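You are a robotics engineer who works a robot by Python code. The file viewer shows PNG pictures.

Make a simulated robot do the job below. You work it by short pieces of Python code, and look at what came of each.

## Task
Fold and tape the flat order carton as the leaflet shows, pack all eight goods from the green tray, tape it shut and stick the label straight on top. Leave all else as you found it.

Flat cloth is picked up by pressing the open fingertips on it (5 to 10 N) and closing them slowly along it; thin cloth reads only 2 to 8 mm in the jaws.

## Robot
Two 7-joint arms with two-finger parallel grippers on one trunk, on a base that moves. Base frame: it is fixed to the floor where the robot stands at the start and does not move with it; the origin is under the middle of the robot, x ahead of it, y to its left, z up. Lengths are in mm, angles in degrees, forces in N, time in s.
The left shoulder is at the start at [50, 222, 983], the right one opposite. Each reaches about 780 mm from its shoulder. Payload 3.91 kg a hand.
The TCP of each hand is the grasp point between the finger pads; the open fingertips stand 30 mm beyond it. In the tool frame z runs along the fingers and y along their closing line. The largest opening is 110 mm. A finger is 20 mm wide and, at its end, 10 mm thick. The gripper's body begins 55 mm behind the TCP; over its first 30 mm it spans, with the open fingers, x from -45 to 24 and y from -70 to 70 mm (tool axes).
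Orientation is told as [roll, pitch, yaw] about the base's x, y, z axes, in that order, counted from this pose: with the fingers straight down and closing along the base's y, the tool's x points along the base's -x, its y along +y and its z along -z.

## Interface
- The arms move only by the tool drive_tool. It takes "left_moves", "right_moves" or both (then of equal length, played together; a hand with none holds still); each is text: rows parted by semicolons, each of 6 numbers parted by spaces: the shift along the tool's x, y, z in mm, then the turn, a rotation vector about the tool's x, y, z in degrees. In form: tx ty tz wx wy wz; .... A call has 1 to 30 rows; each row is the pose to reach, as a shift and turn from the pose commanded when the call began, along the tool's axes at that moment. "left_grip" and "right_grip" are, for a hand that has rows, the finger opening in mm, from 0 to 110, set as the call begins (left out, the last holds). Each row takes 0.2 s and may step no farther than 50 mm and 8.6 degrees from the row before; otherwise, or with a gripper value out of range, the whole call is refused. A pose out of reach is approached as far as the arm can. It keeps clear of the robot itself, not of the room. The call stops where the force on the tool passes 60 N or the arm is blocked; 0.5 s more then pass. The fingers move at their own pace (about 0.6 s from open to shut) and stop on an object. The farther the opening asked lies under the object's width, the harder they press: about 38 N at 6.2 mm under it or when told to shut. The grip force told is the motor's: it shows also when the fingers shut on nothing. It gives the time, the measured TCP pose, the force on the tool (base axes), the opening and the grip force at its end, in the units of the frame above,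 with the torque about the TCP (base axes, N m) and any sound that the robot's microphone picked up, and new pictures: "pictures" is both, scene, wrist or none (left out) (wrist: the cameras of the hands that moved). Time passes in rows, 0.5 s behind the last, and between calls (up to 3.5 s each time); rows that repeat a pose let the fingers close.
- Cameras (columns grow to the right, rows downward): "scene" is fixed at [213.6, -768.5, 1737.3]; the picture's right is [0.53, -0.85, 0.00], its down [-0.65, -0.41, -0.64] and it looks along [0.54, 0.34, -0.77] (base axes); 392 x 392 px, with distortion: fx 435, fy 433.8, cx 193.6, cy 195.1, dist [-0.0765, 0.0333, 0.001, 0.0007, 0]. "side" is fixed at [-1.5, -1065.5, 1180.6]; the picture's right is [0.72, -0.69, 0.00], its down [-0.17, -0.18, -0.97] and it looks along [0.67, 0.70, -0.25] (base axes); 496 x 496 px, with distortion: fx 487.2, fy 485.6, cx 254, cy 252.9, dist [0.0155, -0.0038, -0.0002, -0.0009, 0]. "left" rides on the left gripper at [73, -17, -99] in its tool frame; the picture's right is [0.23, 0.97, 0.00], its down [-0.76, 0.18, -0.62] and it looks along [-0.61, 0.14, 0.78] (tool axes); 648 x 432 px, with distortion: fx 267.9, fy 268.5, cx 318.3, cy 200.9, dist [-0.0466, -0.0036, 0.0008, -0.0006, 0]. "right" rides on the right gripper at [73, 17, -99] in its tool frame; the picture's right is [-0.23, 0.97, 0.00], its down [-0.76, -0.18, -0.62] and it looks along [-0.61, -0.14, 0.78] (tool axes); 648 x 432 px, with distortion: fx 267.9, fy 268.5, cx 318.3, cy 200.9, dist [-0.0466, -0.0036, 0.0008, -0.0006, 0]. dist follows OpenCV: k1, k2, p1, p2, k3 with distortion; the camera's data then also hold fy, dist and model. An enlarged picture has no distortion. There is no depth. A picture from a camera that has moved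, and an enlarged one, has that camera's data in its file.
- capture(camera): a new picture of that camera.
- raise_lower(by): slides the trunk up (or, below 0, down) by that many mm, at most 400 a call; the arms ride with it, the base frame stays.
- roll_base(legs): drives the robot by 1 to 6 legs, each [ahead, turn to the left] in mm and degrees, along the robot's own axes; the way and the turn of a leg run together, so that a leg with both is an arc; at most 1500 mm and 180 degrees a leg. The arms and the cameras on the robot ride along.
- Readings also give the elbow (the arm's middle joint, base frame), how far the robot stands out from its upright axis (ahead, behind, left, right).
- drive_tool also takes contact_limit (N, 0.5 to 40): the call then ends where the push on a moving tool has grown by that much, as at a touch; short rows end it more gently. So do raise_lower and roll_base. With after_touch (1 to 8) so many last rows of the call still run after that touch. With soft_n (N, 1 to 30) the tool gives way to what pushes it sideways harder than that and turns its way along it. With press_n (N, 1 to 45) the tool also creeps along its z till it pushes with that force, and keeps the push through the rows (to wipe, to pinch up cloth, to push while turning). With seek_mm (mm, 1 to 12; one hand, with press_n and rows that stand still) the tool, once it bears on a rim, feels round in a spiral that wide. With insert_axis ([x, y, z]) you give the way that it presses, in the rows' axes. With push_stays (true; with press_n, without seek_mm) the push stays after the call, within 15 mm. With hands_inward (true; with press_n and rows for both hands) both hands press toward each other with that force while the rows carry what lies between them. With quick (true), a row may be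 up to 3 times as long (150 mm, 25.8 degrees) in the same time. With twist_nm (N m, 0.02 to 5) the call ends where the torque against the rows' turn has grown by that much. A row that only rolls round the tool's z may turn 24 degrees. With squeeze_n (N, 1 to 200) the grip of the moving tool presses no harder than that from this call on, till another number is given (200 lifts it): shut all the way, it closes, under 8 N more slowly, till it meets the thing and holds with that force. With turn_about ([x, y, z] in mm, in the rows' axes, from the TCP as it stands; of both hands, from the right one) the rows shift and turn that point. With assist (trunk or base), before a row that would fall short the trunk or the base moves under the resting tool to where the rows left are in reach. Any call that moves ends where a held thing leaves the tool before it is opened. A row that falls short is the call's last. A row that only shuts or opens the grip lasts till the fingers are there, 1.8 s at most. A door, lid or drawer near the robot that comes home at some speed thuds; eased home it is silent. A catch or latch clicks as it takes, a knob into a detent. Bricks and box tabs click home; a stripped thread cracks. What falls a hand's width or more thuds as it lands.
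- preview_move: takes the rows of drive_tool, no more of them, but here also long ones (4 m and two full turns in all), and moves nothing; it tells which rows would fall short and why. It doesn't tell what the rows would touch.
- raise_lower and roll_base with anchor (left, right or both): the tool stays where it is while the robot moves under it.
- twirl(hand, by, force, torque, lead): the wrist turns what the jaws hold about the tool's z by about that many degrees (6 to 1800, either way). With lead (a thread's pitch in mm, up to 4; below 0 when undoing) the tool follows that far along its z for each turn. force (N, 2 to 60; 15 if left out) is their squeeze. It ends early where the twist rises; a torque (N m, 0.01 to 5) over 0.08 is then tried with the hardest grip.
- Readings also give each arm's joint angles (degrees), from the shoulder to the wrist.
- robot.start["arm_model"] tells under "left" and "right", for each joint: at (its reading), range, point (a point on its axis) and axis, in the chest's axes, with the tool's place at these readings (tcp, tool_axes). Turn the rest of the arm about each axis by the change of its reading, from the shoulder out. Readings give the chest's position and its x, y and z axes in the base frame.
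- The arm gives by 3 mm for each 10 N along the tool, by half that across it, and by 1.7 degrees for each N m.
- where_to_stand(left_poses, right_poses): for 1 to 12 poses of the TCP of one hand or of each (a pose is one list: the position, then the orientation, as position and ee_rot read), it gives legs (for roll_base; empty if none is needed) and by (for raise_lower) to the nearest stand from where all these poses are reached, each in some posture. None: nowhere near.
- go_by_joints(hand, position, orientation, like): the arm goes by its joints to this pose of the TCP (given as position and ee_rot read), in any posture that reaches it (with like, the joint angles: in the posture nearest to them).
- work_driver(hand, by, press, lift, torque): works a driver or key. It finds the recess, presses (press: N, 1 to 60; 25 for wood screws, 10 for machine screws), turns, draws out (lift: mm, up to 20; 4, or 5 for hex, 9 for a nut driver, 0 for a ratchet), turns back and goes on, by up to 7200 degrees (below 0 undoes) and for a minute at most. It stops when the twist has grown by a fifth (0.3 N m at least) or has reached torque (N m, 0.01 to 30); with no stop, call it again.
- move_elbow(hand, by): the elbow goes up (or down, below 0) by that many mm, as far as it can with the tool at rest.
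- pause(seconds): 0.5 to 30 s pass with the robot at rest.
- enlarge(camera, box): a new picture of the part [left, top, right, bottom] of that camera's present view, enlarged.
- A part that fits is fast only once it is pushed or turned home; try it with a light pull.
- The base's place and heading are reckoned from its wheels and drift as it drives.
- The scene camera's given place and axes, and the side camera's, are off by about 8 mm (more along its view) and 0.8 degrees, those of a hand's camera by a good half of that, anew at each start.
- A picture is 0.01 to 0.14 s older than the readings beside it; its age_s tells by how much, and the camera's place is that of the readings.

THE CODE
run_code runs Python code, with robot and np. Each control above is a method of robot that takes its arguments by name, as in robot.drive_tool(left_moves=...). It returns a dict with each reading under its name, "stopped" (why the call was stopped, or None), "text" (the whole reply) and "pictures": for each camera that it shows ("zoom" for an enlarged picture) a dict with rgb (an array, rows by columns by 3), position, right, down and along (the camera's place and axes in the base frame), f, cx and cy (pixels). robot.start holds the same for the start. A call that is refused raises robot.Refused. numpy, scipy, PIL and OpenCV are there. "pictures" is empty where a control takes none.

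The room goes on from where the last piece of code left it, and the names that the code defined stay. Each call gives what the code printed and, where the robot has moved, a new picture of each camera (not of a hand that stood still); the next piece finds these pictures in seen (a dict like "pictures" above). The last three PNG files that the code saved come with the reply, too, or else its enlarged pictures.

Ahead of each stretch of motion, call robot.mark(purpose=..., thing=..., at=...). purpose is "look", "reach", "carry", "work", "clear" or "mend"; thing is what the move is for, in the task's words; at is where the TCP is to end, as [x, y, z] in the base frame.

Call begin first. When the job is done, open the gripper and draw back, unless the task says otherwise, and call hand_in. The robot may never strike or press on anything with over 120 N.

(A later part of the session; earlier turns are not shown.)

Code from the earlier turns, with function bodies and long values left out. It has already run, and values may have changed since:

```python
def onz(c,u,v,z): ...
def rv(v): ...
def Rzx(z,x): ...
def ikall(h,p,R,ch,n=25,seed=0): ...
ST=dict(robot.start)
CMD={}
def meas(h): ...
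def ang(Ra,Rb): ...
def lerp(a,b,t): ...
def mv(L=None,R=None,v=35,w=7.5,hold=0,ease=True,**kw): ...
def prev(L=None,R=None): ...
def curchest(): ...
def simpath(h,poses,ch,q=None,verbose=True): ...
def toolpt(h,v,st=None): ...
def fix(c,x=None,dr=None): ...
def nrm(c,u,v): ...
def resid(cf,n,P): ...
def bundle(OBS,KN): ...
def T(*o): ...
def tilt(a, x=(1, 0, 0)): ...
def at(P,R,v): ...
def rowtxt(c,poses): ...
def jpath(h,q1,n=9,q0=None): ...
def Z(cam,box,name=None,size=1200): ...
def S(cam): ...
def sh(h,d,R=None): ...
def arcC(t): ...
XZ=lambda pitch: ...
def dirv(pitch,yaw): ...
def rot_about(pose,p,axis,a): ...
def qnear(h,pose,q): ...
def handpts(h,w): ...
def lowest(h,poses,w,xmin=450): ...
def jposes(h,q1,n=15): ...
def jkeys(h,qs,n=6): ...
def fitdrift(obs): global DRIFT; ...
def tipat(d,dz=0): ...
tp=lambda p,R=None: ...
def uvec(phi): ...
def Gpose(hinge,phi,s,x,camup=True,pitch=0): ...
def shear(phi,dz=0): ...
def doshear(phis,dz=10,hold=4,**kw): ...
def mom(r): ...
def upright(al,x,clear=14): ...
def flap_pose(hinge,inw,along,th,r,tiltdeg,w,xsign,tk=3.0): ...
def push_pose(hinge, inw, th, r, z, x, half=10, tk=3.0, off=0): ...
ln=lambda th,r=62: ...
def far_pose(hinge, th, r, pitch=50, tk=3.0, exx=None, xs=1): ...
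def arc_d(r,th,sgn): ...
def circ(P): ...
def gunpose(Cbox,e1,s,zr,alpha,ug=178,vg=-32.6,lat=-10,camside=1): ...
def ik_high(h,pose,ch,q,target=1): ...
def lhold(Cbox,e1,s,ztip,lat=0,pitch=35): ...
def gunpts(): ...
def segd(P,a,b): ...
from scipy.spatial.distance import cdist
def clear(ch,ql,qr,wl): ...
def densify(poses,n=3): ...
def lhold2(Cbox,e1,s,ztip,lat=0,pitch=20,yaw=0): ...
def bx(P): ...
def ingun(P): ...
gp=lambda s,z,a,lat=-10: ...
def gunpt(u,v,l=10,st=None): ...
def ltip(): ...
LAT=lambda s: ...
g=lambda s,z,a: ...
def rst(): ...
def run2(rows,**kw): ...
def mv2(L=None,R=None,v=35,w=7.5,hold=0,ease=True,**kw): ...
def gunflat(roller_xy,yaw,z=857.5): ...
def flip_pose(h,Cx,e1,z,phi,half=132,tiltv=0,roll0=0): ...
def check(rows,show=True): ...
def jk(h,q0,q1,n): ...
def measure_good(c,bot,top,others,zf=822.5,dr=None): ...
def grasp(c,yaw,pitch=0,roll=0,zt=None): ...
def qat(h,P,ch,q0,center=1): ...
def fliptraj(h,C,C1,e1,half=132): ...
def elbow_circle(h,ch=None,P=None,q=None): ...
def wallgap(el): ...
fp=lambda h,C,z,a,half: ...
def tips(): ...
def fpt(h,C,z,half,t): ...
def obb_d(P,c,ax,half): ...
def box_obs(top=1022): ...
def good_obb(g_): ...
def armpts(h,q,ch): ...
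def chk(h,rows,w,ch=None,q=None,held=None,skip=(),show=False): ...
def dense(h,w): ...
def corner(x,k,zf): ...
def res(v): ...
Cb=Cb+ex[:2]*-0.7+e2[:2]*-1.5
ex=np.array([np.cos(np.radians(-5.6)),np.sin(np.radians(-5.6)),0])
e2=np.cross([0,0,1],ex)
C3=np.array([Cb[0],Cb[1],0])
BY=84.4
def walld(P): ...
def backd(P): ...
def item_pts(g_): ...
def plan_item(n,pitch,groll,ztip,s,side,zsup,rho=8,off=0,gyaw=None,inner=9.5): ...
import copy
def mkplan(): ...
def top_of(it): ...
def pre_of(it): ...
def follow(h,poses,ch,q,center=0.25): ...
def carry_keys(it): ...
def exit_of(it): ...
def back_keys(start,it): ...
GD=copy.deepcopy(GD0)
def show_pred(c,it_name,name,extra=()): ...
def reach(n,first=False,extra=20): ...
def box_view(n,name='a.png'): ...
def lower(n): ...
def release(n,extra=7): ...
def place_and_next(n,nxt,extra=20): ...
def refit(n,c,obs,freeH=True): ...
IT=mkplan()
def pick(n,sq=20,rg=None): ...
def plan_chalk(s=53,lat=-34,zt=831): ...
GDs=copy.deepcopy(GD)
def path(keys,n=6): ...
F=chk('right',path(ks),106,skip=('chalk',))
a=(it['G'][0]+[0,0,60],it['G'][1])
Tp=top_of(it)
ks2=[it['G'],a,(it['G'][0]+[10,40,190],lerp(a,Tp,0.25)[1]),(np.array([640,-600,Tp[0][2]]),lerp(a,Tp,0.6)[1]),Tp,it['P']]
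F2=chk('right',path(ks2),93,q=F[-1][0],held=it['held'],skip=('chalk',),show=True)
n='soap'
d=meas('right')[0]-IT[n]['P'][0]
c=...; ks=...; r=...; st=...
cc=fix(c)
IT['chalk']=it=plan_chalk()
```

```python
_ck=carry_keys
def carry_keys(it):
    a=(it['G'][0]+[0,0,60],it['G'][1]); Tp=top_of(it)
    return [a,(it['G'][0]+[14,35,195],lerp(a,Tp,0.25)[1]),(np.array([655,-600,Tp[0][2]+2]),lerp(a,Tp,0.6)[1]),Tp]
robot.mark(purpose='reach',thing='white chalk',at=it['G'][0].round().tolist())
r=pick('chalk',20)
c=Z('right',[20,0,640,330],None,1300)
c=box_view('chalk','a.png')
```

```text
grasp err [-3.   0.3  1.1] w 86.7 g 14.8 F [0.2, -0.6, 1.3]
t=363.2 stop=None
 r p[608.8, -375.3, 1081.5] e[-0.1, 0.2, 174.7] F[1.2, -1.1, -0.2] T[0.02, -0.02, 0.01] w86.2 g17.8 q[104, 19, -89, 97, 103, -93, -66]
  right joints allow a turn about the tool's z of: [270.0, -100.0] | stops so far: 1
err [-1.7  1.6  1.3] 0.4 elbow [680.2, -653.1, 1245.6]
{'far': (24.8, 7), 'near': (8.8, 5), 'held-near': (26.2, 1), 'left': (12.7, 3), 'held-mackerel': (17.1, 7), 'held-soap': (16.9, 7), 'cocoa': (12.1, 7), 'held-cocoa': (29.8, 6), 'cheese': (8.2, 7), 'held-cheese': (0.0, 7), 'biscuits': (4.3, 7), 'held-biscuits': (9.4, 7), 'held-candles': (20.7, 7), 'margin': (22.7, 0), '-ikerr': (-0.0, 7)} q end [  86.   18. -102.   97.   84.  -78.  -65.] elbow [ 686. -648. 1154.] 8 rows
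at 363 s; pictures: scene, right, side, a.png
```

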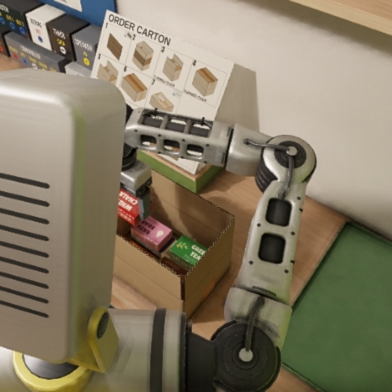

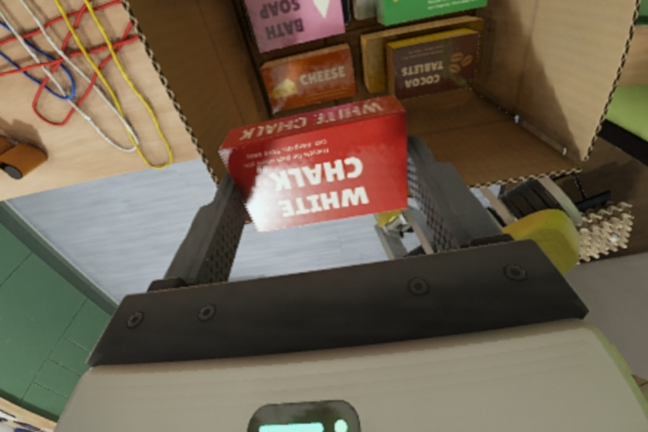

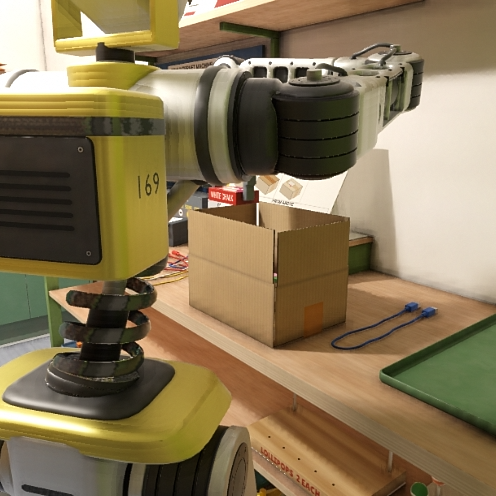

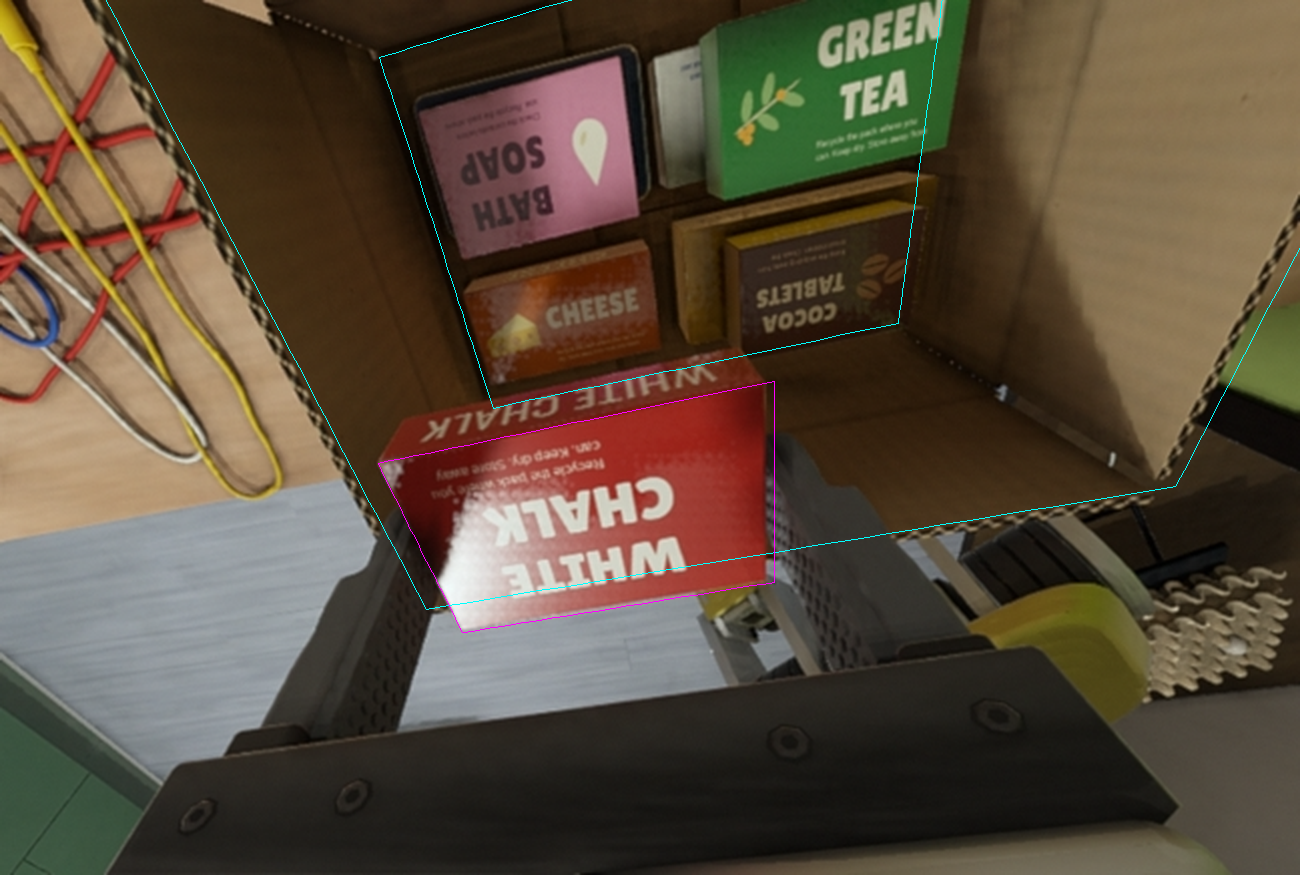

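```python
n='chalk'; it=IT[n]; it['P']=(it['P'][0]+e2*3,it['P'][1])
r=lower(n); d=meas('right')[0]-IT[n]['P'][0]
if not(r['stopped'] and 'changed' in r['stopped'] and abs(d[2])<4.5):
    print('!! look first'); box_view(n,'a.png')
else:
    r=release(n,extra=8)
```

```text
err [-1.2  0.2 -0.6] F [ 0.   0.1 -0.2] elbow [686.3, -647.1, 1165.2]
t=366.3 stop=stopped in row 3 (right hand): the force on the tool changed by as much as was asked; the commanded pose now lies on the row's line, as far along as the tool got
 r p[610.9, -373.7, 900.6] e[0.0, -0.3, 174.1] F[0.7, -0.4, 1.3] T[0.01, -0.06, 0.0] w86.3 g18.1 q[87, 18, -102, 96, 86, -77, -65]
  right joints allow a turn about the tool's z of: [240.0, -100.0] | stops so far: 1 | stopped in row 3 (right hand): the force on the tool changed by as much as was asked; the commanded pose now lies on the row's line, as far along as the tool got
at [0.1 0.2 1.1]
!! off target right [-0.4 -2.8  2.3] 0.0
released 95.3 [-0.3, -0.2, -0.6] None []
at 369 s; pictures: scene, right, side, b.png
```

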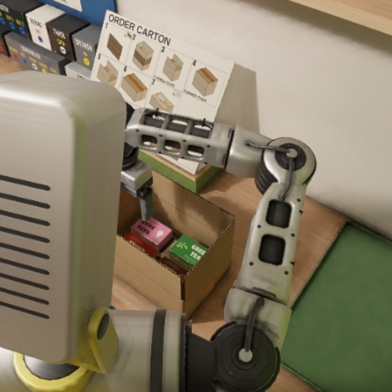

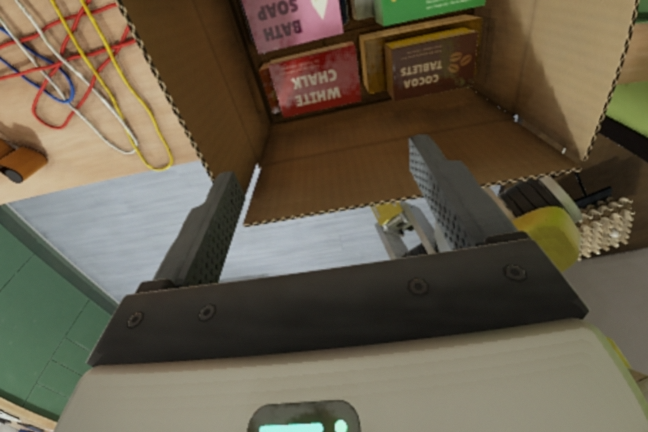

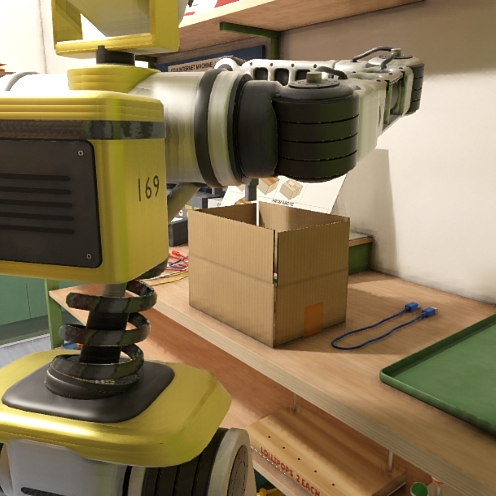

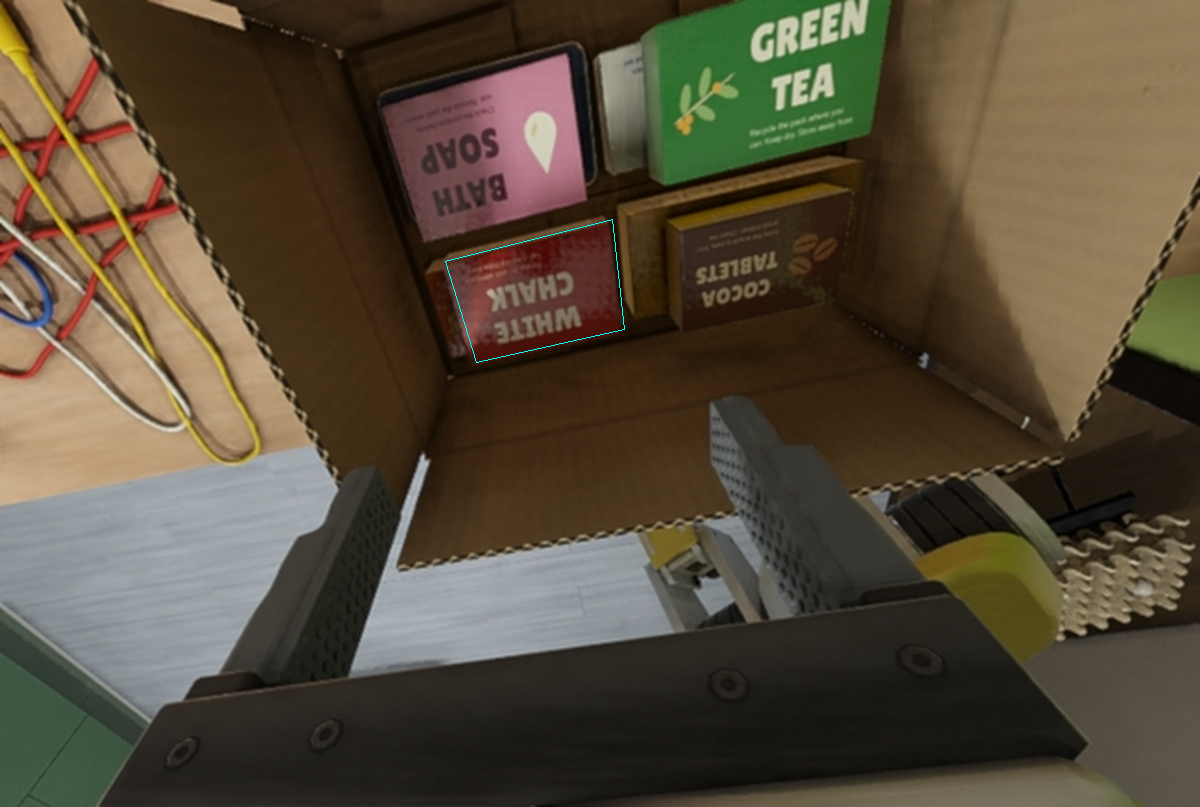

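```python
import linecache
ks=[k for k in linecache.cache if k.startswith('code')]
src={int(k[4:]):''.join(linecache.getlines(k)) for k in ks}
c=Z('right',[60,0,620,300],None,1200); cc=fix(c)
for nm,uv,z in [('nearL',(398,568),1022),('nearR',(1061,459),1022),('nearM',(700,515),1022),('left1',(335,478),1018),('left2',(70,5),1018),('right1',(1072,437),1018),('right2',(1197,180),1018),('hingeNL',(426,455),931),('floorNL',(450,376),826.5),('floorFL',(341,54),826.5),('hingeNR',(925,358),931)]:
    print(nm,bx(onz(cc,*uv,z)))
print(ST['robot x, y, heading'],curchest()[0],ST['left_joint angles'],ST['right_joint angles'],ST['left_elbow'])
```

```text
nearL [ -91.5  127.5 1022. ]
nearR [ -93.9 -124.8 1022. ]
nearM [ -91.     2.5 1022. ]
left1 [ -46.1  134.9 1018. ]
left2 [  81.4  134.4 1018. ]
right1 [ -88.  -129.1 1018. ]
right2 [  -9.9 -128.6 1018. ]
hingeNL [-90.1 130.6 931. ]
floorNL [-87.  129.7 826.5]
floorFL [ 87.2 128.9 826.5]
hingeNR [ -92.1 -130.4  931. ]
[246.3, -556.5, 30.0] [ 244.2 -558.4 1177.6] [-11.5, 75.7, 20.8, 91.7, 135.4, -89.1, 101.3] [103.1, 19.2, -88.4, 96.6, 103.2, -94.3, -65.9] [35.8, -86.8, 1110.5]
at 369 s; pictures: 418_zoom.png
```

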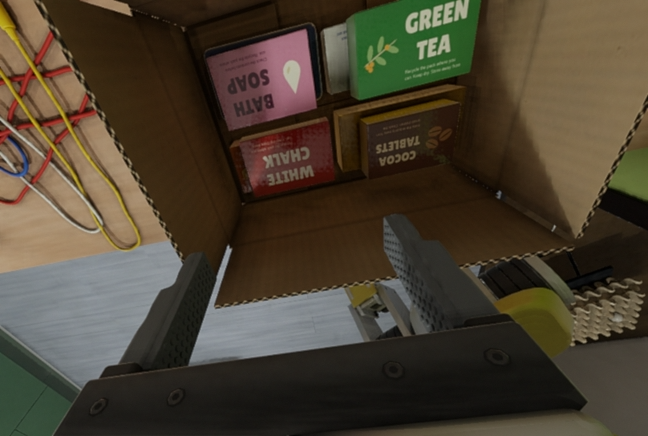

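```python
up=np.array([0,0,1.])
def B(lat,s,z): return C3+ex*lat+e2*s+up*z
HS,HL_=929.5,933.0
FL={'L':(B(0,130,HS),-e2,ex),'R':(B(0,-130,HS),e2,ex),'N':(B(-89.3,0,HL_),ex,e2),'F':(B(89.3,0,HL_),-ex,e2)}
def flap_obb(k,th):
    h,inw,al=FL[k]; t=np.radians(th); d=up*np.cos(t)+inw*np.sin(t); n=-inw*np.cos(t)+up*np.sin(t); L=88 if k in'LR' else 89.5
    return (h+d*L/2,np.column_stack([d,al,n]),np.array([L/2,87 if k in'LR' else 128,1.5]))
def tipon(k,th,r,a,R,w=0,tk=2.0,finger=0):
    # tip face of the (closed) fingers, or of one finger (finger=+-1 along tool y), tangent to flap k at distance r, at a along the hinge
    h,inw,al=FL[k]; t=np.radians(th); d=up*np.cos(t)+inw*np.sin(t); n=-inw*np.cos(t)+up*np.sin(t)
    cy=finger*(w/2+5); hy=5 if finger else w/2+10
    ext=10*abs(n@R[:,0])+hy*abs(n@R[:,1])
    c=h+al*a+d*r+n*(tk+ext)
    return (c-R@[0,cy,30],R)
RL=lhold2(Cb,ex,0,0,0,48,-12)[1]; RR=Rzx([0,0,-1],ex)
fR=int(np.sign(RR[:,1]@-e2)); print('outer finger',fR)
fl=lambda th,r=56: tipon('L',th,r,14,RL)
fr=lambda th,r=68: tipon('R',th,r,34,RR,110,finger=fR)
fn=lambda th,r=60: tipon('N',th,r,92,RL)
ff=lambda th,r=62: tipon('F',th,r,-8,RR,110)
CH=curchest()
for nm,p in [('fl0',fl(-6)),('fl90',fl(94,40)),('fn0',fn(-8)),('fn90',fn(90))]:
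    print(nm,p[0].round(),[(m,q.round().tolist(),e.round().tolist()) for m,q,e in ikall('left',*p,CH) if q[5]<0][:3])
print(bx(fr(94,70)[0]))
```

```text
outer finger 1
fl0 [ 665. -267. 1006.] [(17, [65.0, 16.0, -46.0, 65.0, 93.0, -98.0, 109.0], [374.0, -146.0, 1068.0])]
fl90 [ 660. -325.  958.] [(20, [55.0, 12.0, -43.0, 72.0, 84.0, -95.0, 113.0], [369.0, -175.0, 1021.0])]
fn0 [ 535. -311. 1013.] [(18, [48.0, 32.0, -39.0, 107.0, 97.0, -97.0, 129.0], [277.0, -111.0, 1017.0])]
fn90 [ 617. -319.  964.] [(19, [51.0, 19.0, -42.0, 85.0, 87.0, -96.0, 118.0], [334.0, -154.0, 1007.0])]
[ 34.  -0. 957.]
at 369 s; pictures: none, as the robot has not moved
```

```python
def body_obb():
    return (B(0,0,(820+929)/2),np.column_stack([ex,e2,up]),np.array([91,131.5,54.5]))
def chk2(Ls,Rs,ths,wl=0,wr=110,ch=None,ql=None,qr=None,touch=None):
    ch=ch or curchest()
    FLs=follow('left',Ls,ch,ST['left_joint angles'] if ql is None else ql); FRs=follow('right',Rs,ch,ST['right_joint angles'] if qr is None else qr)
    for i,(l,r_,th,a,b) in enumerate(zip(Ls,Rs,ths,FLs,FRs)):
        PL=l[0]+dense('left',wl)@l[1].T; PR=r_[0]+dense('right',wr)@r_[1].T
        AL,rl=armpts('left',a[0],ch); AR,rr=armpts('right',b[0],ch)
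        o={k:flap_obb(k,t) for k,t in zip('LRNF',th)}
        dl={k:round(float(obb_d(PL,*v).min())) for k,v in o.items()}; dr={k:round(float(obb_d(PR,*v).min())) for k,v in o.items()}
        arm=min(min((obb_d(AL,*v)-rl).min(),(obb_d(AR,*v)-rr).min()) for v in o.values())
        aa=min((cdist(AL,AR)-rl[:,None]-rr[None]).min(),(cdist(AL,PR)-rl[:,None]).min(),(cdist(AR,PL)-rr[:,None]).min())
        print(i,'L',{k:v for k,v in dl.items() if v<25},'R',{k:v for k,v in dr.items() if v<25},'hh',round(cdist(PL,PR).min()),'arm-flap',round(arm),'arm-arm',round(aa),'marg',round(a[2]),round(b[2]),'err',round(a[1]+b[1],1))
    return FLs,FRs
def off(p,lat=0,s=0,z=0): return (p[0]+ex*lat+e2*s+up*z,p[1])
for h in CMD: CMD[h]=meas(h)
L1=[lerp(CMD['left'],off(fl(-6),0,45,25),0.55),off(fl(-6),0,45,25),fl(-7)]
R1=[off(fr(-6),-12,25,62),off(fr(-6),0,-6,42),fr(-6)]
print([bx(k[0]) for k in [CMD['right']]+R1])
L2=[fl(t,r) for t,r in [(8,56),(25,56),(42,53),(60,49),(78,45),(93,42),(94,42),(94,42),(94,42)]]
R2=[fr(t,r) for t,r in [(-4,68),(0,68),(6,68),(14,68),(25,68),(40,68),(58,69),(76,70),(93,70)]]
th1=[(0,0,0,0)]*3; th2=[(a,max(b,0),0,0) for a,b in zip([8,25,42,60,78,93,94,94,94],[-4,0,6,14,25,40,58,76,93])]
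RHOLD=R2[-1]
L3=[off(L2[-1],0,22,26),off(L2[-1],-25,60,70),off(fn(-8),30,66,42),off(fn(-8),-6,20,26),fn(-7)]+[fn(t,r) for t,r in[(10,60),(28,59),(46,57),(64,55),(80,54),(90,53)]]
th3=[(93,93,0,0)]*5+[(93,93,t,0) for t in(10,28,46,64,80,90)]
LPIN=L3[-1]
R4=[off(RHOLD,4,0,30),off(RHOLD,22,-4,100),off(ff(-6),-14,0,46),off(ff(-6),2,0,22),ff(-6)]+[ff(t,r) for t,r in[(10,62),(28,61),(46,59),(64,57),(80,55),(90,54)]]
th4=[(90,90,90,0)]*5+[(90,90,90,t) for t in(10,28,46,64,80,90)]
FLs,FRs=chk2(L1+L2+L3+[LPIN]*len(R4),R1+R2+[RHOLD]*len(L3)+R4,th1+th2+th3+th4)
print([bx(k[0]+30*k[1][:,2]).tolist() for k in L3[:5]]); print([bx(k[0]+30*k[1][:,2]).tolist() for k in R4[:5]])
```

```text
[array([ -34. ,   53.4, 1080.3]), array([  22. ,  -59. , 1088.4]), array([  34. ,  -90. , 1068.4]), array([  34. ,  -84. , 1026.4])]
0 L {} R {} hh 283 arm-flap 200 arm-arm 334 marg 21 19 err 0.0
1 L {} R {} hh 211 arm-flap 173 arm-arm 262 marg 16 21 err 0.0
2 L {'L': 8} R {'R': 8} hh 159 arm-flap 142 arm-arm 210 marg 22 25 err 0.0
3 L {'L': 1} R {'R': 5} hh 140 arm-flap 136 arm-arm 192 marg 24 26 err 0.0
4 L {'L': 1} R {'R': 0} hh 118 arm-flap 124 arm-arm 170 marg 27 26 err 0.0
5 L {'L': 1} R {'R': 0} hh 97 arm-flap 109 arm-arm 155 marg 30 26 err 0.0
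6 L {'L': 1} R {'R': 0} hh 84 arm-flap 98 arm-arm 146 marg 32 26 err 0.0
7 L {'L': 1} R {'R': 0} hh 74 arm-flap 90 arm-arm 138 marg 34 27 err 0.0
8 L {'L': 1} R {'R': 1} hh 58 arm-flap 86 arm-arm 126 marg 34 28 err 0.0
9 L {'L': 1} R {'R': 0} hh 41 arm-flap 86 arm-arm 104 marg 35 29 err 0.0
10 L {'L': 1} R {'L': 23, 'R': 0} hh 21 arm-flap 86 arm-arm 83 marg 35 31 err 0.0
11 L {'L': 1} R {'L': 2, 'R': 0} hh 17 arm-flap 86 arm-arm 69 marg 35 33 err 0.0
12 L {} R {'L': 0, 'R': 0} hh 33 arm-flap 91 arm-arm 80 marg 32 32 err 0.0
13 L {} R {'L': 0, 'R': 0} hh 72 arm-flap 91 arm-arm 120 marg 27 32 err 0.0
14 L {} R {'L': 0, 'R': 0} hh 114 arm-flap 91 arm-arm 153 marg 26 32 err 0.0
15 L {'N': 16} R {'L': 0, 'R': 0} hh 121 arm-flap 91 arm-arm 132 marg 34 31 err 0.0
16 L {'N': 7} R {'L': 0, 'R': 0} hh 99 arm-flap 91 arm-arm 111 marg 37 31 err 0.0
17 L {'N': 0} R {'L': 0, 'R': 0} hh 87 arm-flap 91 arm-arm 97 marg 37 31 err 0.0
18 L {'N': 0} R {'L': 0, 'R': 0} hh 74 arm-flap 91 arm-arm 87 marg 37 31 err 0.0
19 L {'N': 0} R {'L': 0, 'R': 0} hh 62 arm-flap 91 arm-arm 79 marg 38 31 err 0.0
20 L {'N': 1} R {'L': 0, 'R': 0} hh 59 arm-flap 91 arm-arm 76 marg 38 31 err 0.0
21 L {'L': 16, 'N': 1} R {'L': 0, 'R': 0} hh 53 arm-flap 91 arm-arm 77 marg 39 31 err 0.0
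22 L {'L': 5, 'N': 1} R {'L': 0, 'R': 0, 'N': 24} hh 53 arm-flap 91 arm-arm 81 marg 39 31 err 0.0
23 L {'L': 4, 'N': 1} R {} hh 43 arm-flap 116 arm-arm 96 marg 39 28 err 0.0
24 L {'L': 4, 'N': 1} R {'F': 23} hh 57 arm-flap 156 arm-arm 149 marg 39 22 err 0.0
25 L {'L': 4, 'N': 1} R {'F': 17} hh 89 arm-flap 156 arm-arm 174 marg 39 21 err 0.0
26 L {'L': 4, 'N': 1} R {'F': 9} hh 100 arm-flap 156 arm-arm 167 marg 39 23 err 0.0
27 L {'L': 4, 'N': 1} R {'F': 7} hh 98 arm-flap 143 arm-arm 152 marg 39 26 err 0.0
28 L {'L': 4, 'N': 1} R {'F': 0} hh 83 arm-flap 147 arm-arm 145 marg 39 26 err 0.0
29 L {'L': 4, 'N': 1} R {'F': 0} hh 68 arm-flap 136 arm-arm 133 marg 39 26 err 0.0
30 L {'L': 4, 'N': 1} R {'F': 0} hh 58 arm-flap 133 arm-arm 120 marg 39 28 err 0.0
31 L {'L': 4, 'N': 1} R {'F': 1} hh 51 arm-flap 141 arm-arm 106 marg 39 29 err 0.0
32 L {'L': 4, 'N': 1} R {'L': 15, 'R': 15, 'F': 1} hh 53 arm-flap 155 arm-arm 96 marg 39 31 err 0.0
33 L {'L': 4, 'N': 1} R {'L': 4, 'R': 4, 'F': 0} hh 58 arm-flap 156 arm-arm 91 marg 39 32 err 0.0
[[14.0, 109.5, 961.9], [-11.0, 147.5, 1005.9], [-81.7, 158.0, 1032.4], [-117.7, 112.0, 1016.4], [-110.6, 92.0, 990.8]]
[[38.0, 0.0, 958.1], [56.0, -4.0, 1028.1], [93.7, -8.0, 1039.4], [109.7, -8.0, 1015.4], [107.7, -8.0, 993.4]]
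at 369 s; pictures: none, as the robot has not moved
```

```python
RL=lhold2(Cb,ex,0,0,0,42,-12)[1]
L1=[lerp(CMD['left'],off(fl(-6),0,45,25),0.55),off(fl(-6),0,45,25),fl(-7)]
R1=[off(fr(-6),-20,55,60),off(fr(-6),0,-6,46),fr(-6)]
L2=[fl(t,r) for t,r in [(8,58),(25,58),(42,55),(60,51),(78,46),(93,42),(94,42),(94,42),(94,42)]]
R2=[fr(t,r) for t,r in [(-1,68),(5,68),(12,68),(20,68),(29,68),(42,68),(58,69),(76,70),(93,70)]]
th2=[(a,max(b,0),0,0) for a,b in zip([8,25,42,60,78,93,94,94,94],[-1,5,12,20,29,42,58,76,93])]
FLs,FRs=chk2(L1+L2,R1+R2,th1+th2)
rr=prev(L1+L2,R1+R2)
if 'every row' in rr['text']:
    robot.mark(purpose='reach',thing="carton's short top flaps",at=R1[-1][0].round().tolist())
    r=mv(L=L1,R=R1,v=[44,40,16],w=8,lg=0,rg=110)
    print(bx(toolpt('left',[0,0,30])),bx(toolpt('right',[0,55,30])))
    if not r['stopped'] and max(np.linalg.norm(ST[h+'_contact_force']) for h in CMD)<3:
        for h in CMD: CMD[h]=meas(h)
        robot.mark(purpose='work',thing="carton's short top flaps: fold in",at=R2[-1][0].round().tolist())
        r=mv2(L=L2,R=R2,v=12,hold=1)
N3=Z('right',[60,0,620,300],'a.png',1200); N4=Z('left',[60,0,620,300],'b.png',1200)
```

```text
0 L {} R {} hh 252 arm-flap 197 arm-arm 330 marg 21 20 err 0.0
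1 L {} R {} hh 211 arm-flap 173 arm-arm 279 marg 15 20 err 0.0
2 L {'L': 8} R {'R': 8} hh 159 arm-flap 143 arm-arm 226 marg 22 26 err 0.0
3 L {'L': 0} R {'R': 2} hh 136 arm-flap 137 arm-arm 203 marg 25 26 err 0.0
4 L {'L': 1} R {'R': 0} hh 111 arm-flap 124 arm-arm 179 marg 27 26 err 0.0
5 L {'L': 0} R {'R': 0} hh 89 arm-flap 108 arm-arm 161 marg 30 26 err 0.0
6 L {'L': 0} R {'R': 0} hh 76 arm-flap 98 arm-arm 152 marg 32 27 err 0.0
7 L {'L': 0} R {'R': 0} hh 69 arm-flap 92 arm-arm 147 marg 33 27 err 0.0
8 L {'L': 0} R {'R': 1} hh 60 arm-flap 89 arm-arm 137 marg 34 28 err 0.0
9 L {'L': 0} R {'R': 0} hh 40 arm-flap 88 arm-arm 118 marg 34 29 err 0.0
10 L {'L': 0} R {'L': 23, 'R': 0} hh 21 arm-flap 89 arm-arm 97 marg 34 31 err 0.0
11 L {'L': 0} R {'L': 2, 'R': 0} hh 18 arm-flap 89 arm-arm 84 marg 34 33 err 0.0
every row is in reach
t=371.9 stop=None
 l p[666.1, -265.3, 1003.4] e[-0.1, 48.0, 96.6] F[0.0, -0.6, 0.2] T[-0.02, 0.0, 0.01] w0.1 g29.2 q[64, 17, -46, 62, 98, -96, 105]
 r p[664.6, -518.7, 1024.6] e[-0.1, -0.2, 174.6] F[0.0, -0.5, -0.3] T[-0.02, 0.02, 0.0] w109.9 g0.1 q[98, 49, -93, 117, 96, -90, -76]
  left joints allow a turn about the tool's z of: [270.0, -70.0] | right joints allow a turn about the tool's z of: [250.0, -90.0] | stops so far: 1
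[ 15.2 147.7 983.3] [  33.8 -137.8  994.5]
t=375.4 stop=None
 l p[659.6, -323.5, 957.5] e[-0.2, 47.9, 96.1] F[0.7, 0.3, 3.2] T[-0.04, -0.03, -0.03] w0.1 g29.2 q[56, 15, -48, 70, 94, -89, 109]
 r p[674.7, -435.9, 959.8] e[0.4, 0.3, 174.6] F[0.6, -3.5, 4.3] T[-0.17, -0.01, 0.0] w109.9 g0.1 q[91, 33, -97, 102, 89, -84, -76]
  left joints allow a turn about the tool's z of: [280.0, -60.0] | right joints allow a turn about the tool's z of: [240.0, -90.0] | stops so far: 1
at 375 s; pictures: scene, right, left, side, a.png, b.png
```

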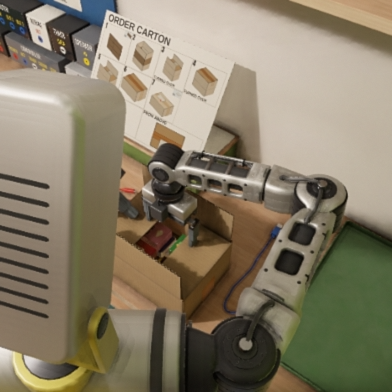

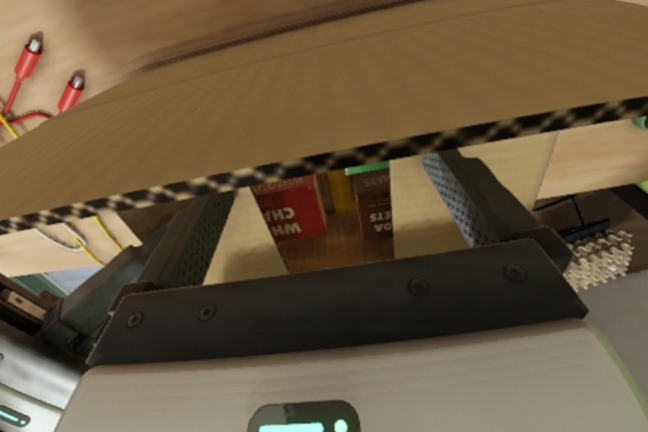

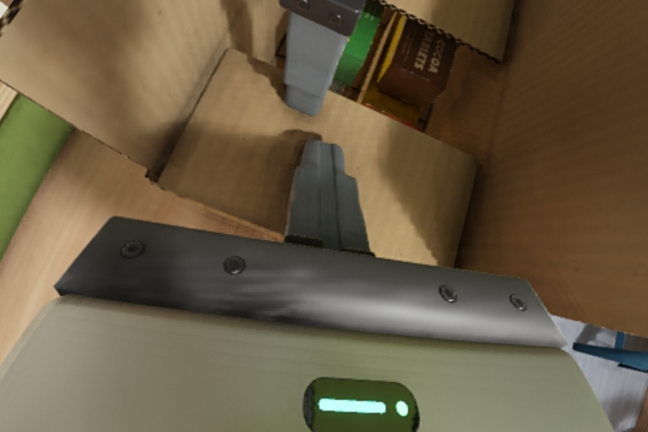

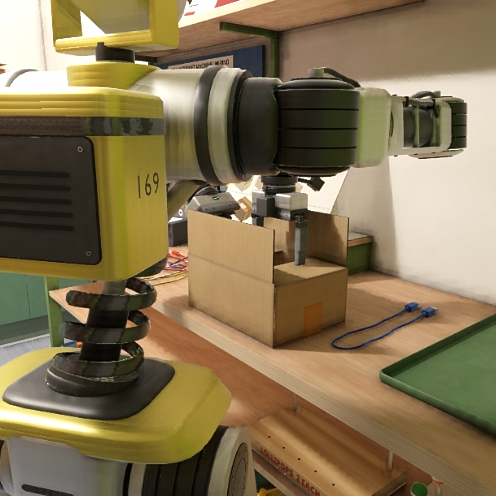

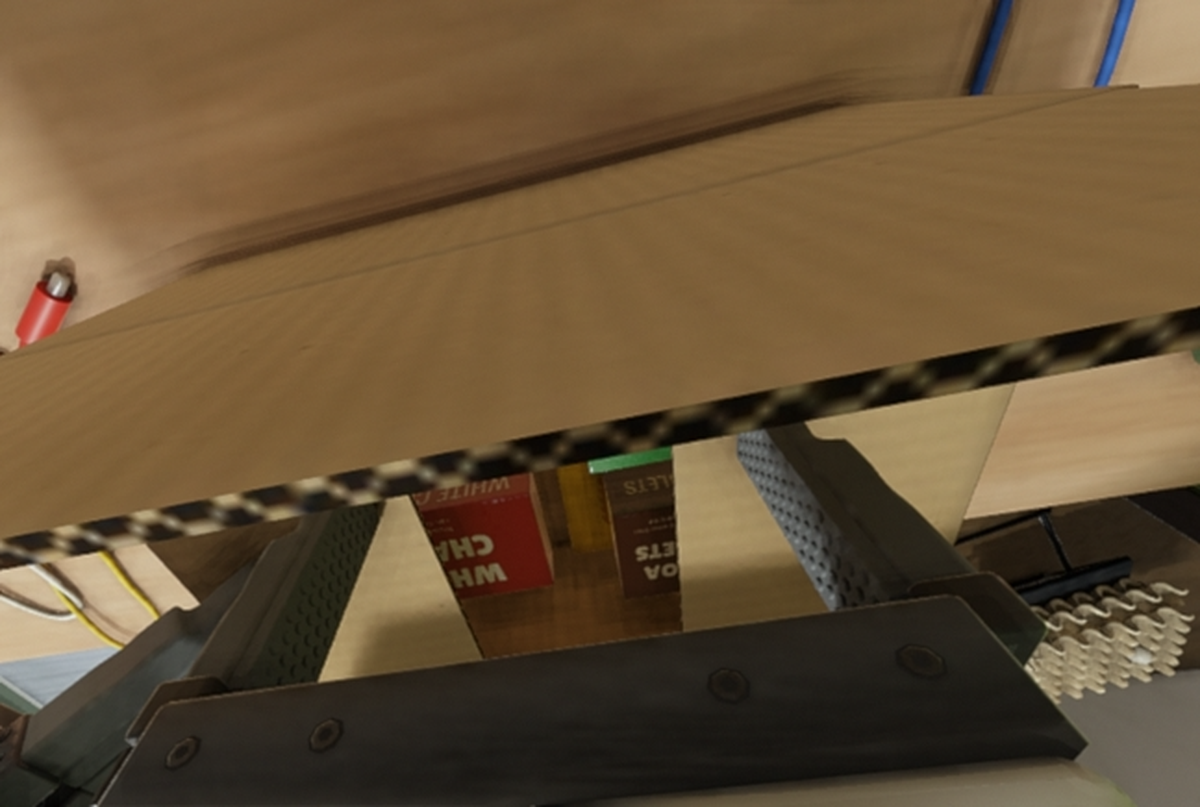

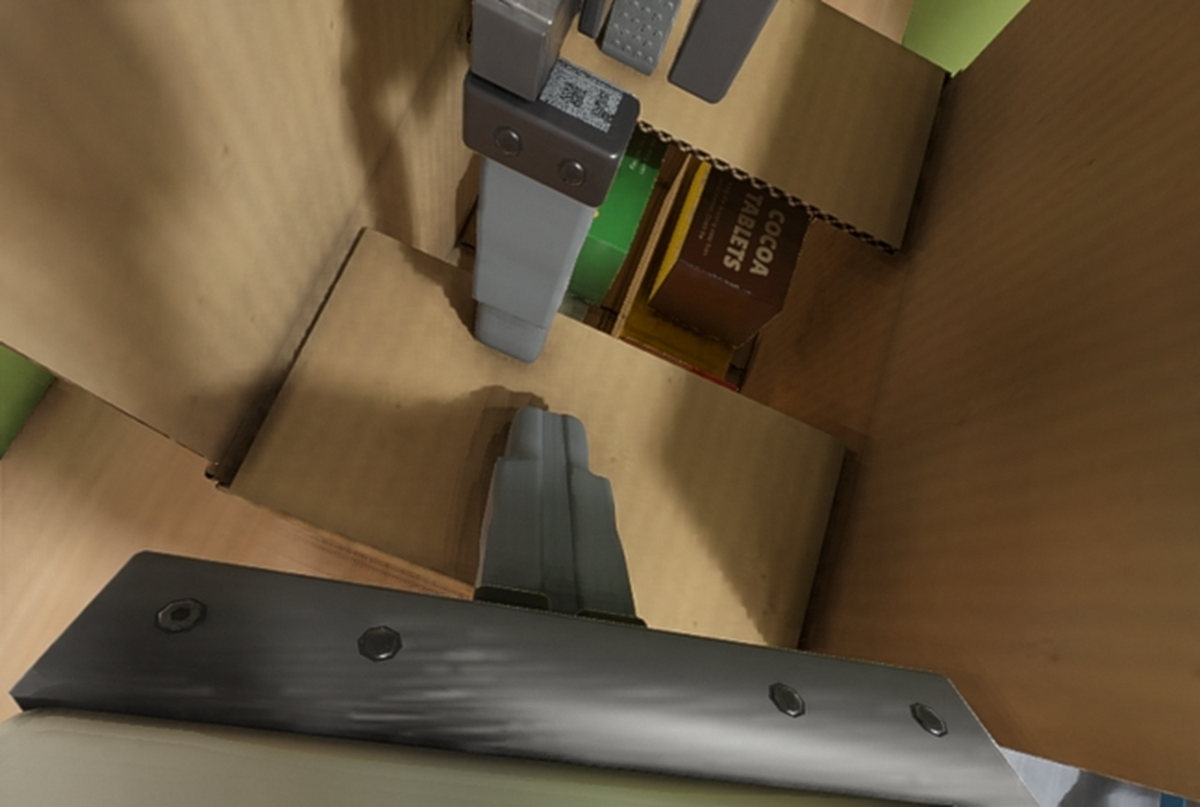

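```python
RHOLD=off(R2[-1],0,0,-1.0)
L3=[off(L2[-1],0,24,26),off(L2[-1],-25,64,70),off(fn(-8),30,66,42),off(fn(-8),-6,20,26),fn(-7)]
L3b=[fn(t,r) for t,r in[(10,60),(28,59),(46,57),(64,55),(80,54),(90,53)]]
chk2(L3+L3b,[RHOLD]*11,th3)
robot.mark(purpose='reach',thing="carton's near long top flap",at=L3[-1][0].round().tolist())
r=mv2(L=L3,R=[RHOLD]*5,v=[24,34,36,30,16])
print(bx(toolpt('left',[0,0,30])))
if not r['stopped'] and np.linalg.norm(ST['left_contact_force'])<3:
    robot.mark(purpose='work',thing="carton's near long top flap: fold",at=L3b[-1][0].round().tolist())
    r=mv2(L=L3b,R=[RHOLD]*6,v=12,hold=1)
N4=Z('left',[60,0,620,300],'b.png',1200)
```

```text
0 L {} R {'L': -1, 'R': 0} hh 36 arm-flap 90 arm-arm 98 marg 24 31 err 0.0
1 L {} R {'L': -1, 'R': 0} hh 76 arm-flap 90 arm-arm 140 marg 20 31 err 0.0
2 L {} R {'L': -1, 'R': 0} hh 115 arm-flap 90 arm-arm 168 marg 20 31 err 0.0
3 L {'N': 16} R {'L': -1, 'R': 0} hh 122 arm-flap 90 arm-arm 146 marg 29 31 err 0.0
4 L {'N': 8} R {'L': -1, 'R': 0} hh 106 arm-flap 90 arm-arm 125 marg 33 31 err 0.0
5 L {'N': 0} R {'L': -1, 'R': 0} hh 90 arm-flap 90 arm-arm 112 marg 33 31 err 0.0
6 L {'N': 0} R {'L': -1, 'R': 0} hh 74 arm-flap 90 arm-arm 102 marg 33 31 err 0.0
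7 L {'N': 0} R {'L': -1, 'R': 0, 'N': 24} hh 62 arm-flap 90 arm-arm 95 marg 34 31 err 0.0
8 L {'N': 1} R {'L': -1, 'R': 0} hh 59 arm-flap 90 arm-arm 92 marg 35 31 err 0.0
9 L {'L': 16, 'N': 0} R {'L': -1, 'R': 0} hh 53 arm-flap 90 arm-arm 93 marg 36 31 err 0.0
10 L {'L': 6, 'N': 0} R {'L': -1, 'R': 0, 'N': 24} hh 53 arm-flap 90 arm-arm 96 marg 36 31 err 0.0
t=378.5 stop=None
 l p[535.2, -306.0, 1011.9] e[0.0, 47.9, 96.1] F[0.4, 0.3, -0.3] T[-0.01, 0.01, -0.03] w0.1 g29.4 q[48, 36, -41, 105, 103, -91, 124]
 r p[673.0, -437.0, 957.3] e[0.4, 0.2, 174.5] F[-0.6, -3.9, 4.8] T[-0.12, 0.07, 0.02] w109.9 g0.0 q[91, 33, -97, 102, 89, -84, -76]
  left joints allow a turn about the tool's z of: [290.0, -50.0] | right joints allow a turn about the tool's z of: [240.0, -90.0] | stops so far: 1
[-111.3   94.4  991.8]
t=380.9 stop=None
 l p[610.1, -313.5, 963.7] e[-0.4, 48.3, 95.9] F[-1.6, 0.4, 6.1] T[-0.1, 0.05, -0.02] w0.1 g28.9 q[52, 24, -47, 85, 97, -89, 114]
 r p[675.6, -437.3, 959.7] e[0.0, 0.4, 174.3] F[3.2, -1.2, 4.9] T[-0.05, -0.04, 0.0] w109.9 g0.2 q[91, 33, -97, 102, 89, -84, -76]
  left joints allow a turn about the tool's z of: [280.0, -60.0] | right joints allow a turn about the tool's z of: [240.0, -90.0] | stops so far: 1
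at 381 s; pictures: scene, left, side, b.png
```

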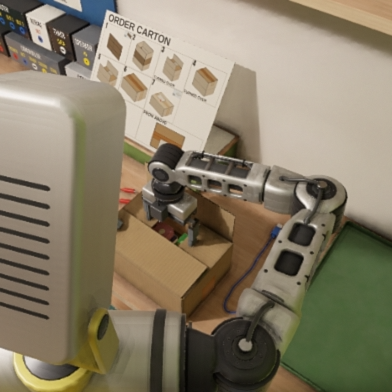

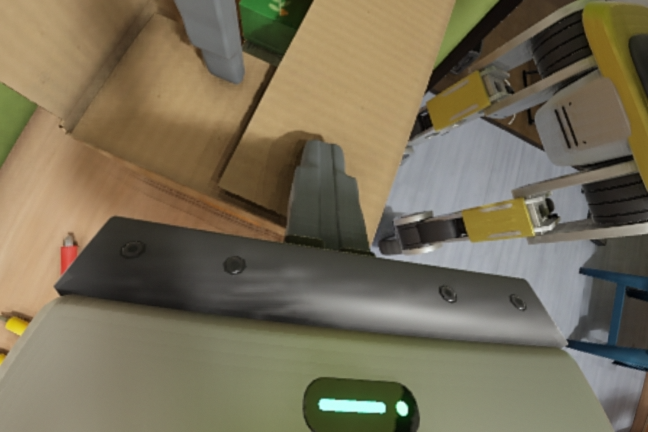

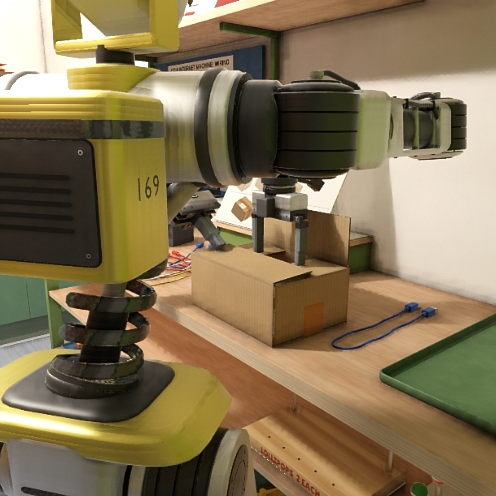

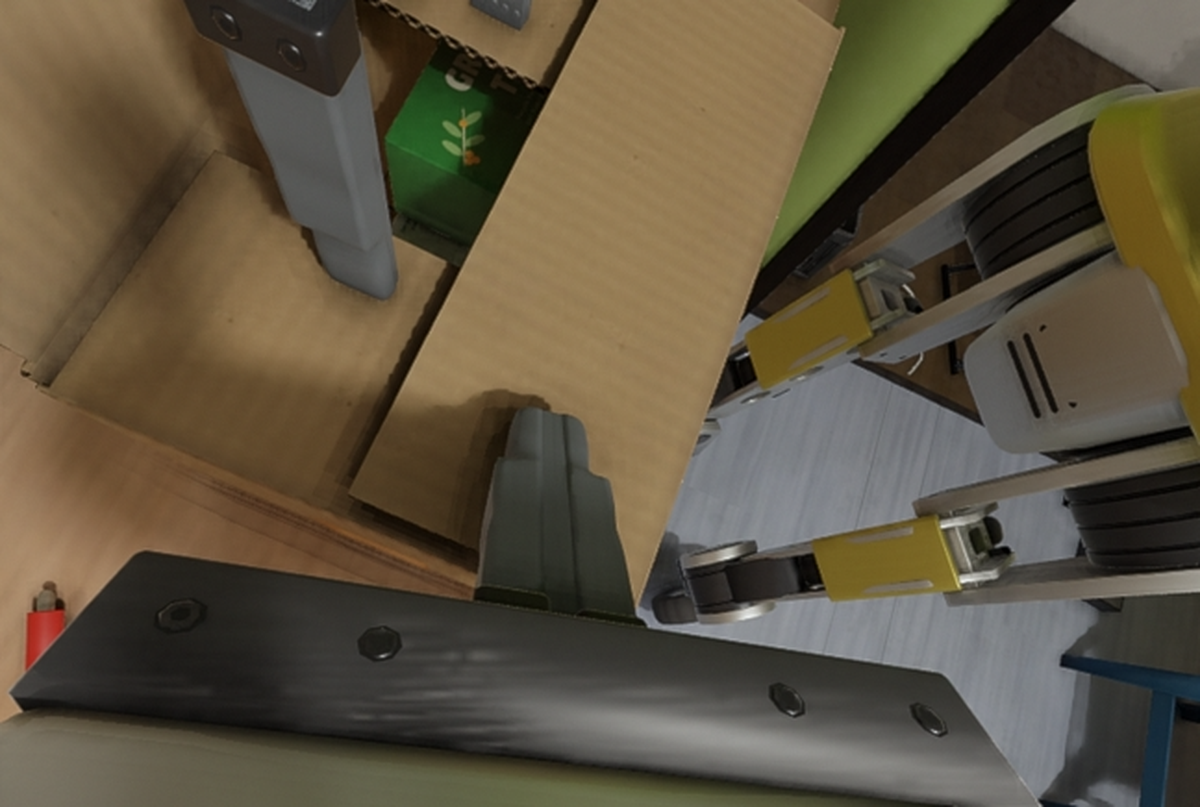

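```python
LPIN=off(L3b[-1],0,0,-5.5)
R4=[off(RHOLD,0,0,1),off(RHOLD,4,0,30),off(RHOLD,20,-4,104),off(ff(-6),-14,0,48),off(ff(-6),3,0,24),ff(-6)]
R4b=[ff(t,r) for t,r in[(10,62),(28,61),(46,59),(64,57),(80,55),(90,54)]]+[off(ff(90,54),0,0,-4.5)]
robot.mark(purpose='reach',thing="carton's far long top flap",at=R4[-1][0].round().tolist())
r=mv2(L=[LPIN]*6,R=R4,v=[4,22,34,30,22,16])
print(bx(toolpt('right',[0,0,30])))
if not r['stopped'] and np.linalg.norm(ST['right_contact_force'])<3:
    robot.mark(purpose='work',thing="carton's far long top flap: fold",at=R4b[-1][0].round().tolist())
    r=mv2(L=[LPIN]*7,R=R4b,v=[12]*6+[5],hold=2)
print(bx(toolpt('right',[0,0,30])),ltip())
N4=Z('left',[60,0,620,300],'b.png',1200); N3=Z('right',[60,0,620,300],'a.png',1200); N1=Z('side',[170,170,380,360],'c.png',1200)
```

```text
t=383.5 stop=None
 l p[606.7, -314.2, 962.0] e[-0.9, 48.3, 95.5] F[0.1, -0.9, 8.1] T[-0.14, -0.03, -0.04] w0.1 g28.6 q[51, 24, -47, 84, 96, -89, 113]
 r p[744.8, -452.2, 1053.1] e[-0.1, 0.7, 174.5] F[-0.6, -3.7, 54.6] T[-0.75, 0.54, 0.04] w109.6 g0.1 q[99, 35, -92, 88, 97, -94, -91]
  left joints allow a turn about the tool's z of: [280.0, -60.0] | right joints allow a turn about the tool's z of: [260.0, -80.0] | stops so far: 1
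[ 107.4   -8.8 1023.1]
[ 107.4   -8.8 1023.1] [array([-35.4, 100.7, 934.6]), array([-45.3,  98.6, 934.5])]
at 384 s; pictures: scene, right, side, b.png, a.png, c.png
```

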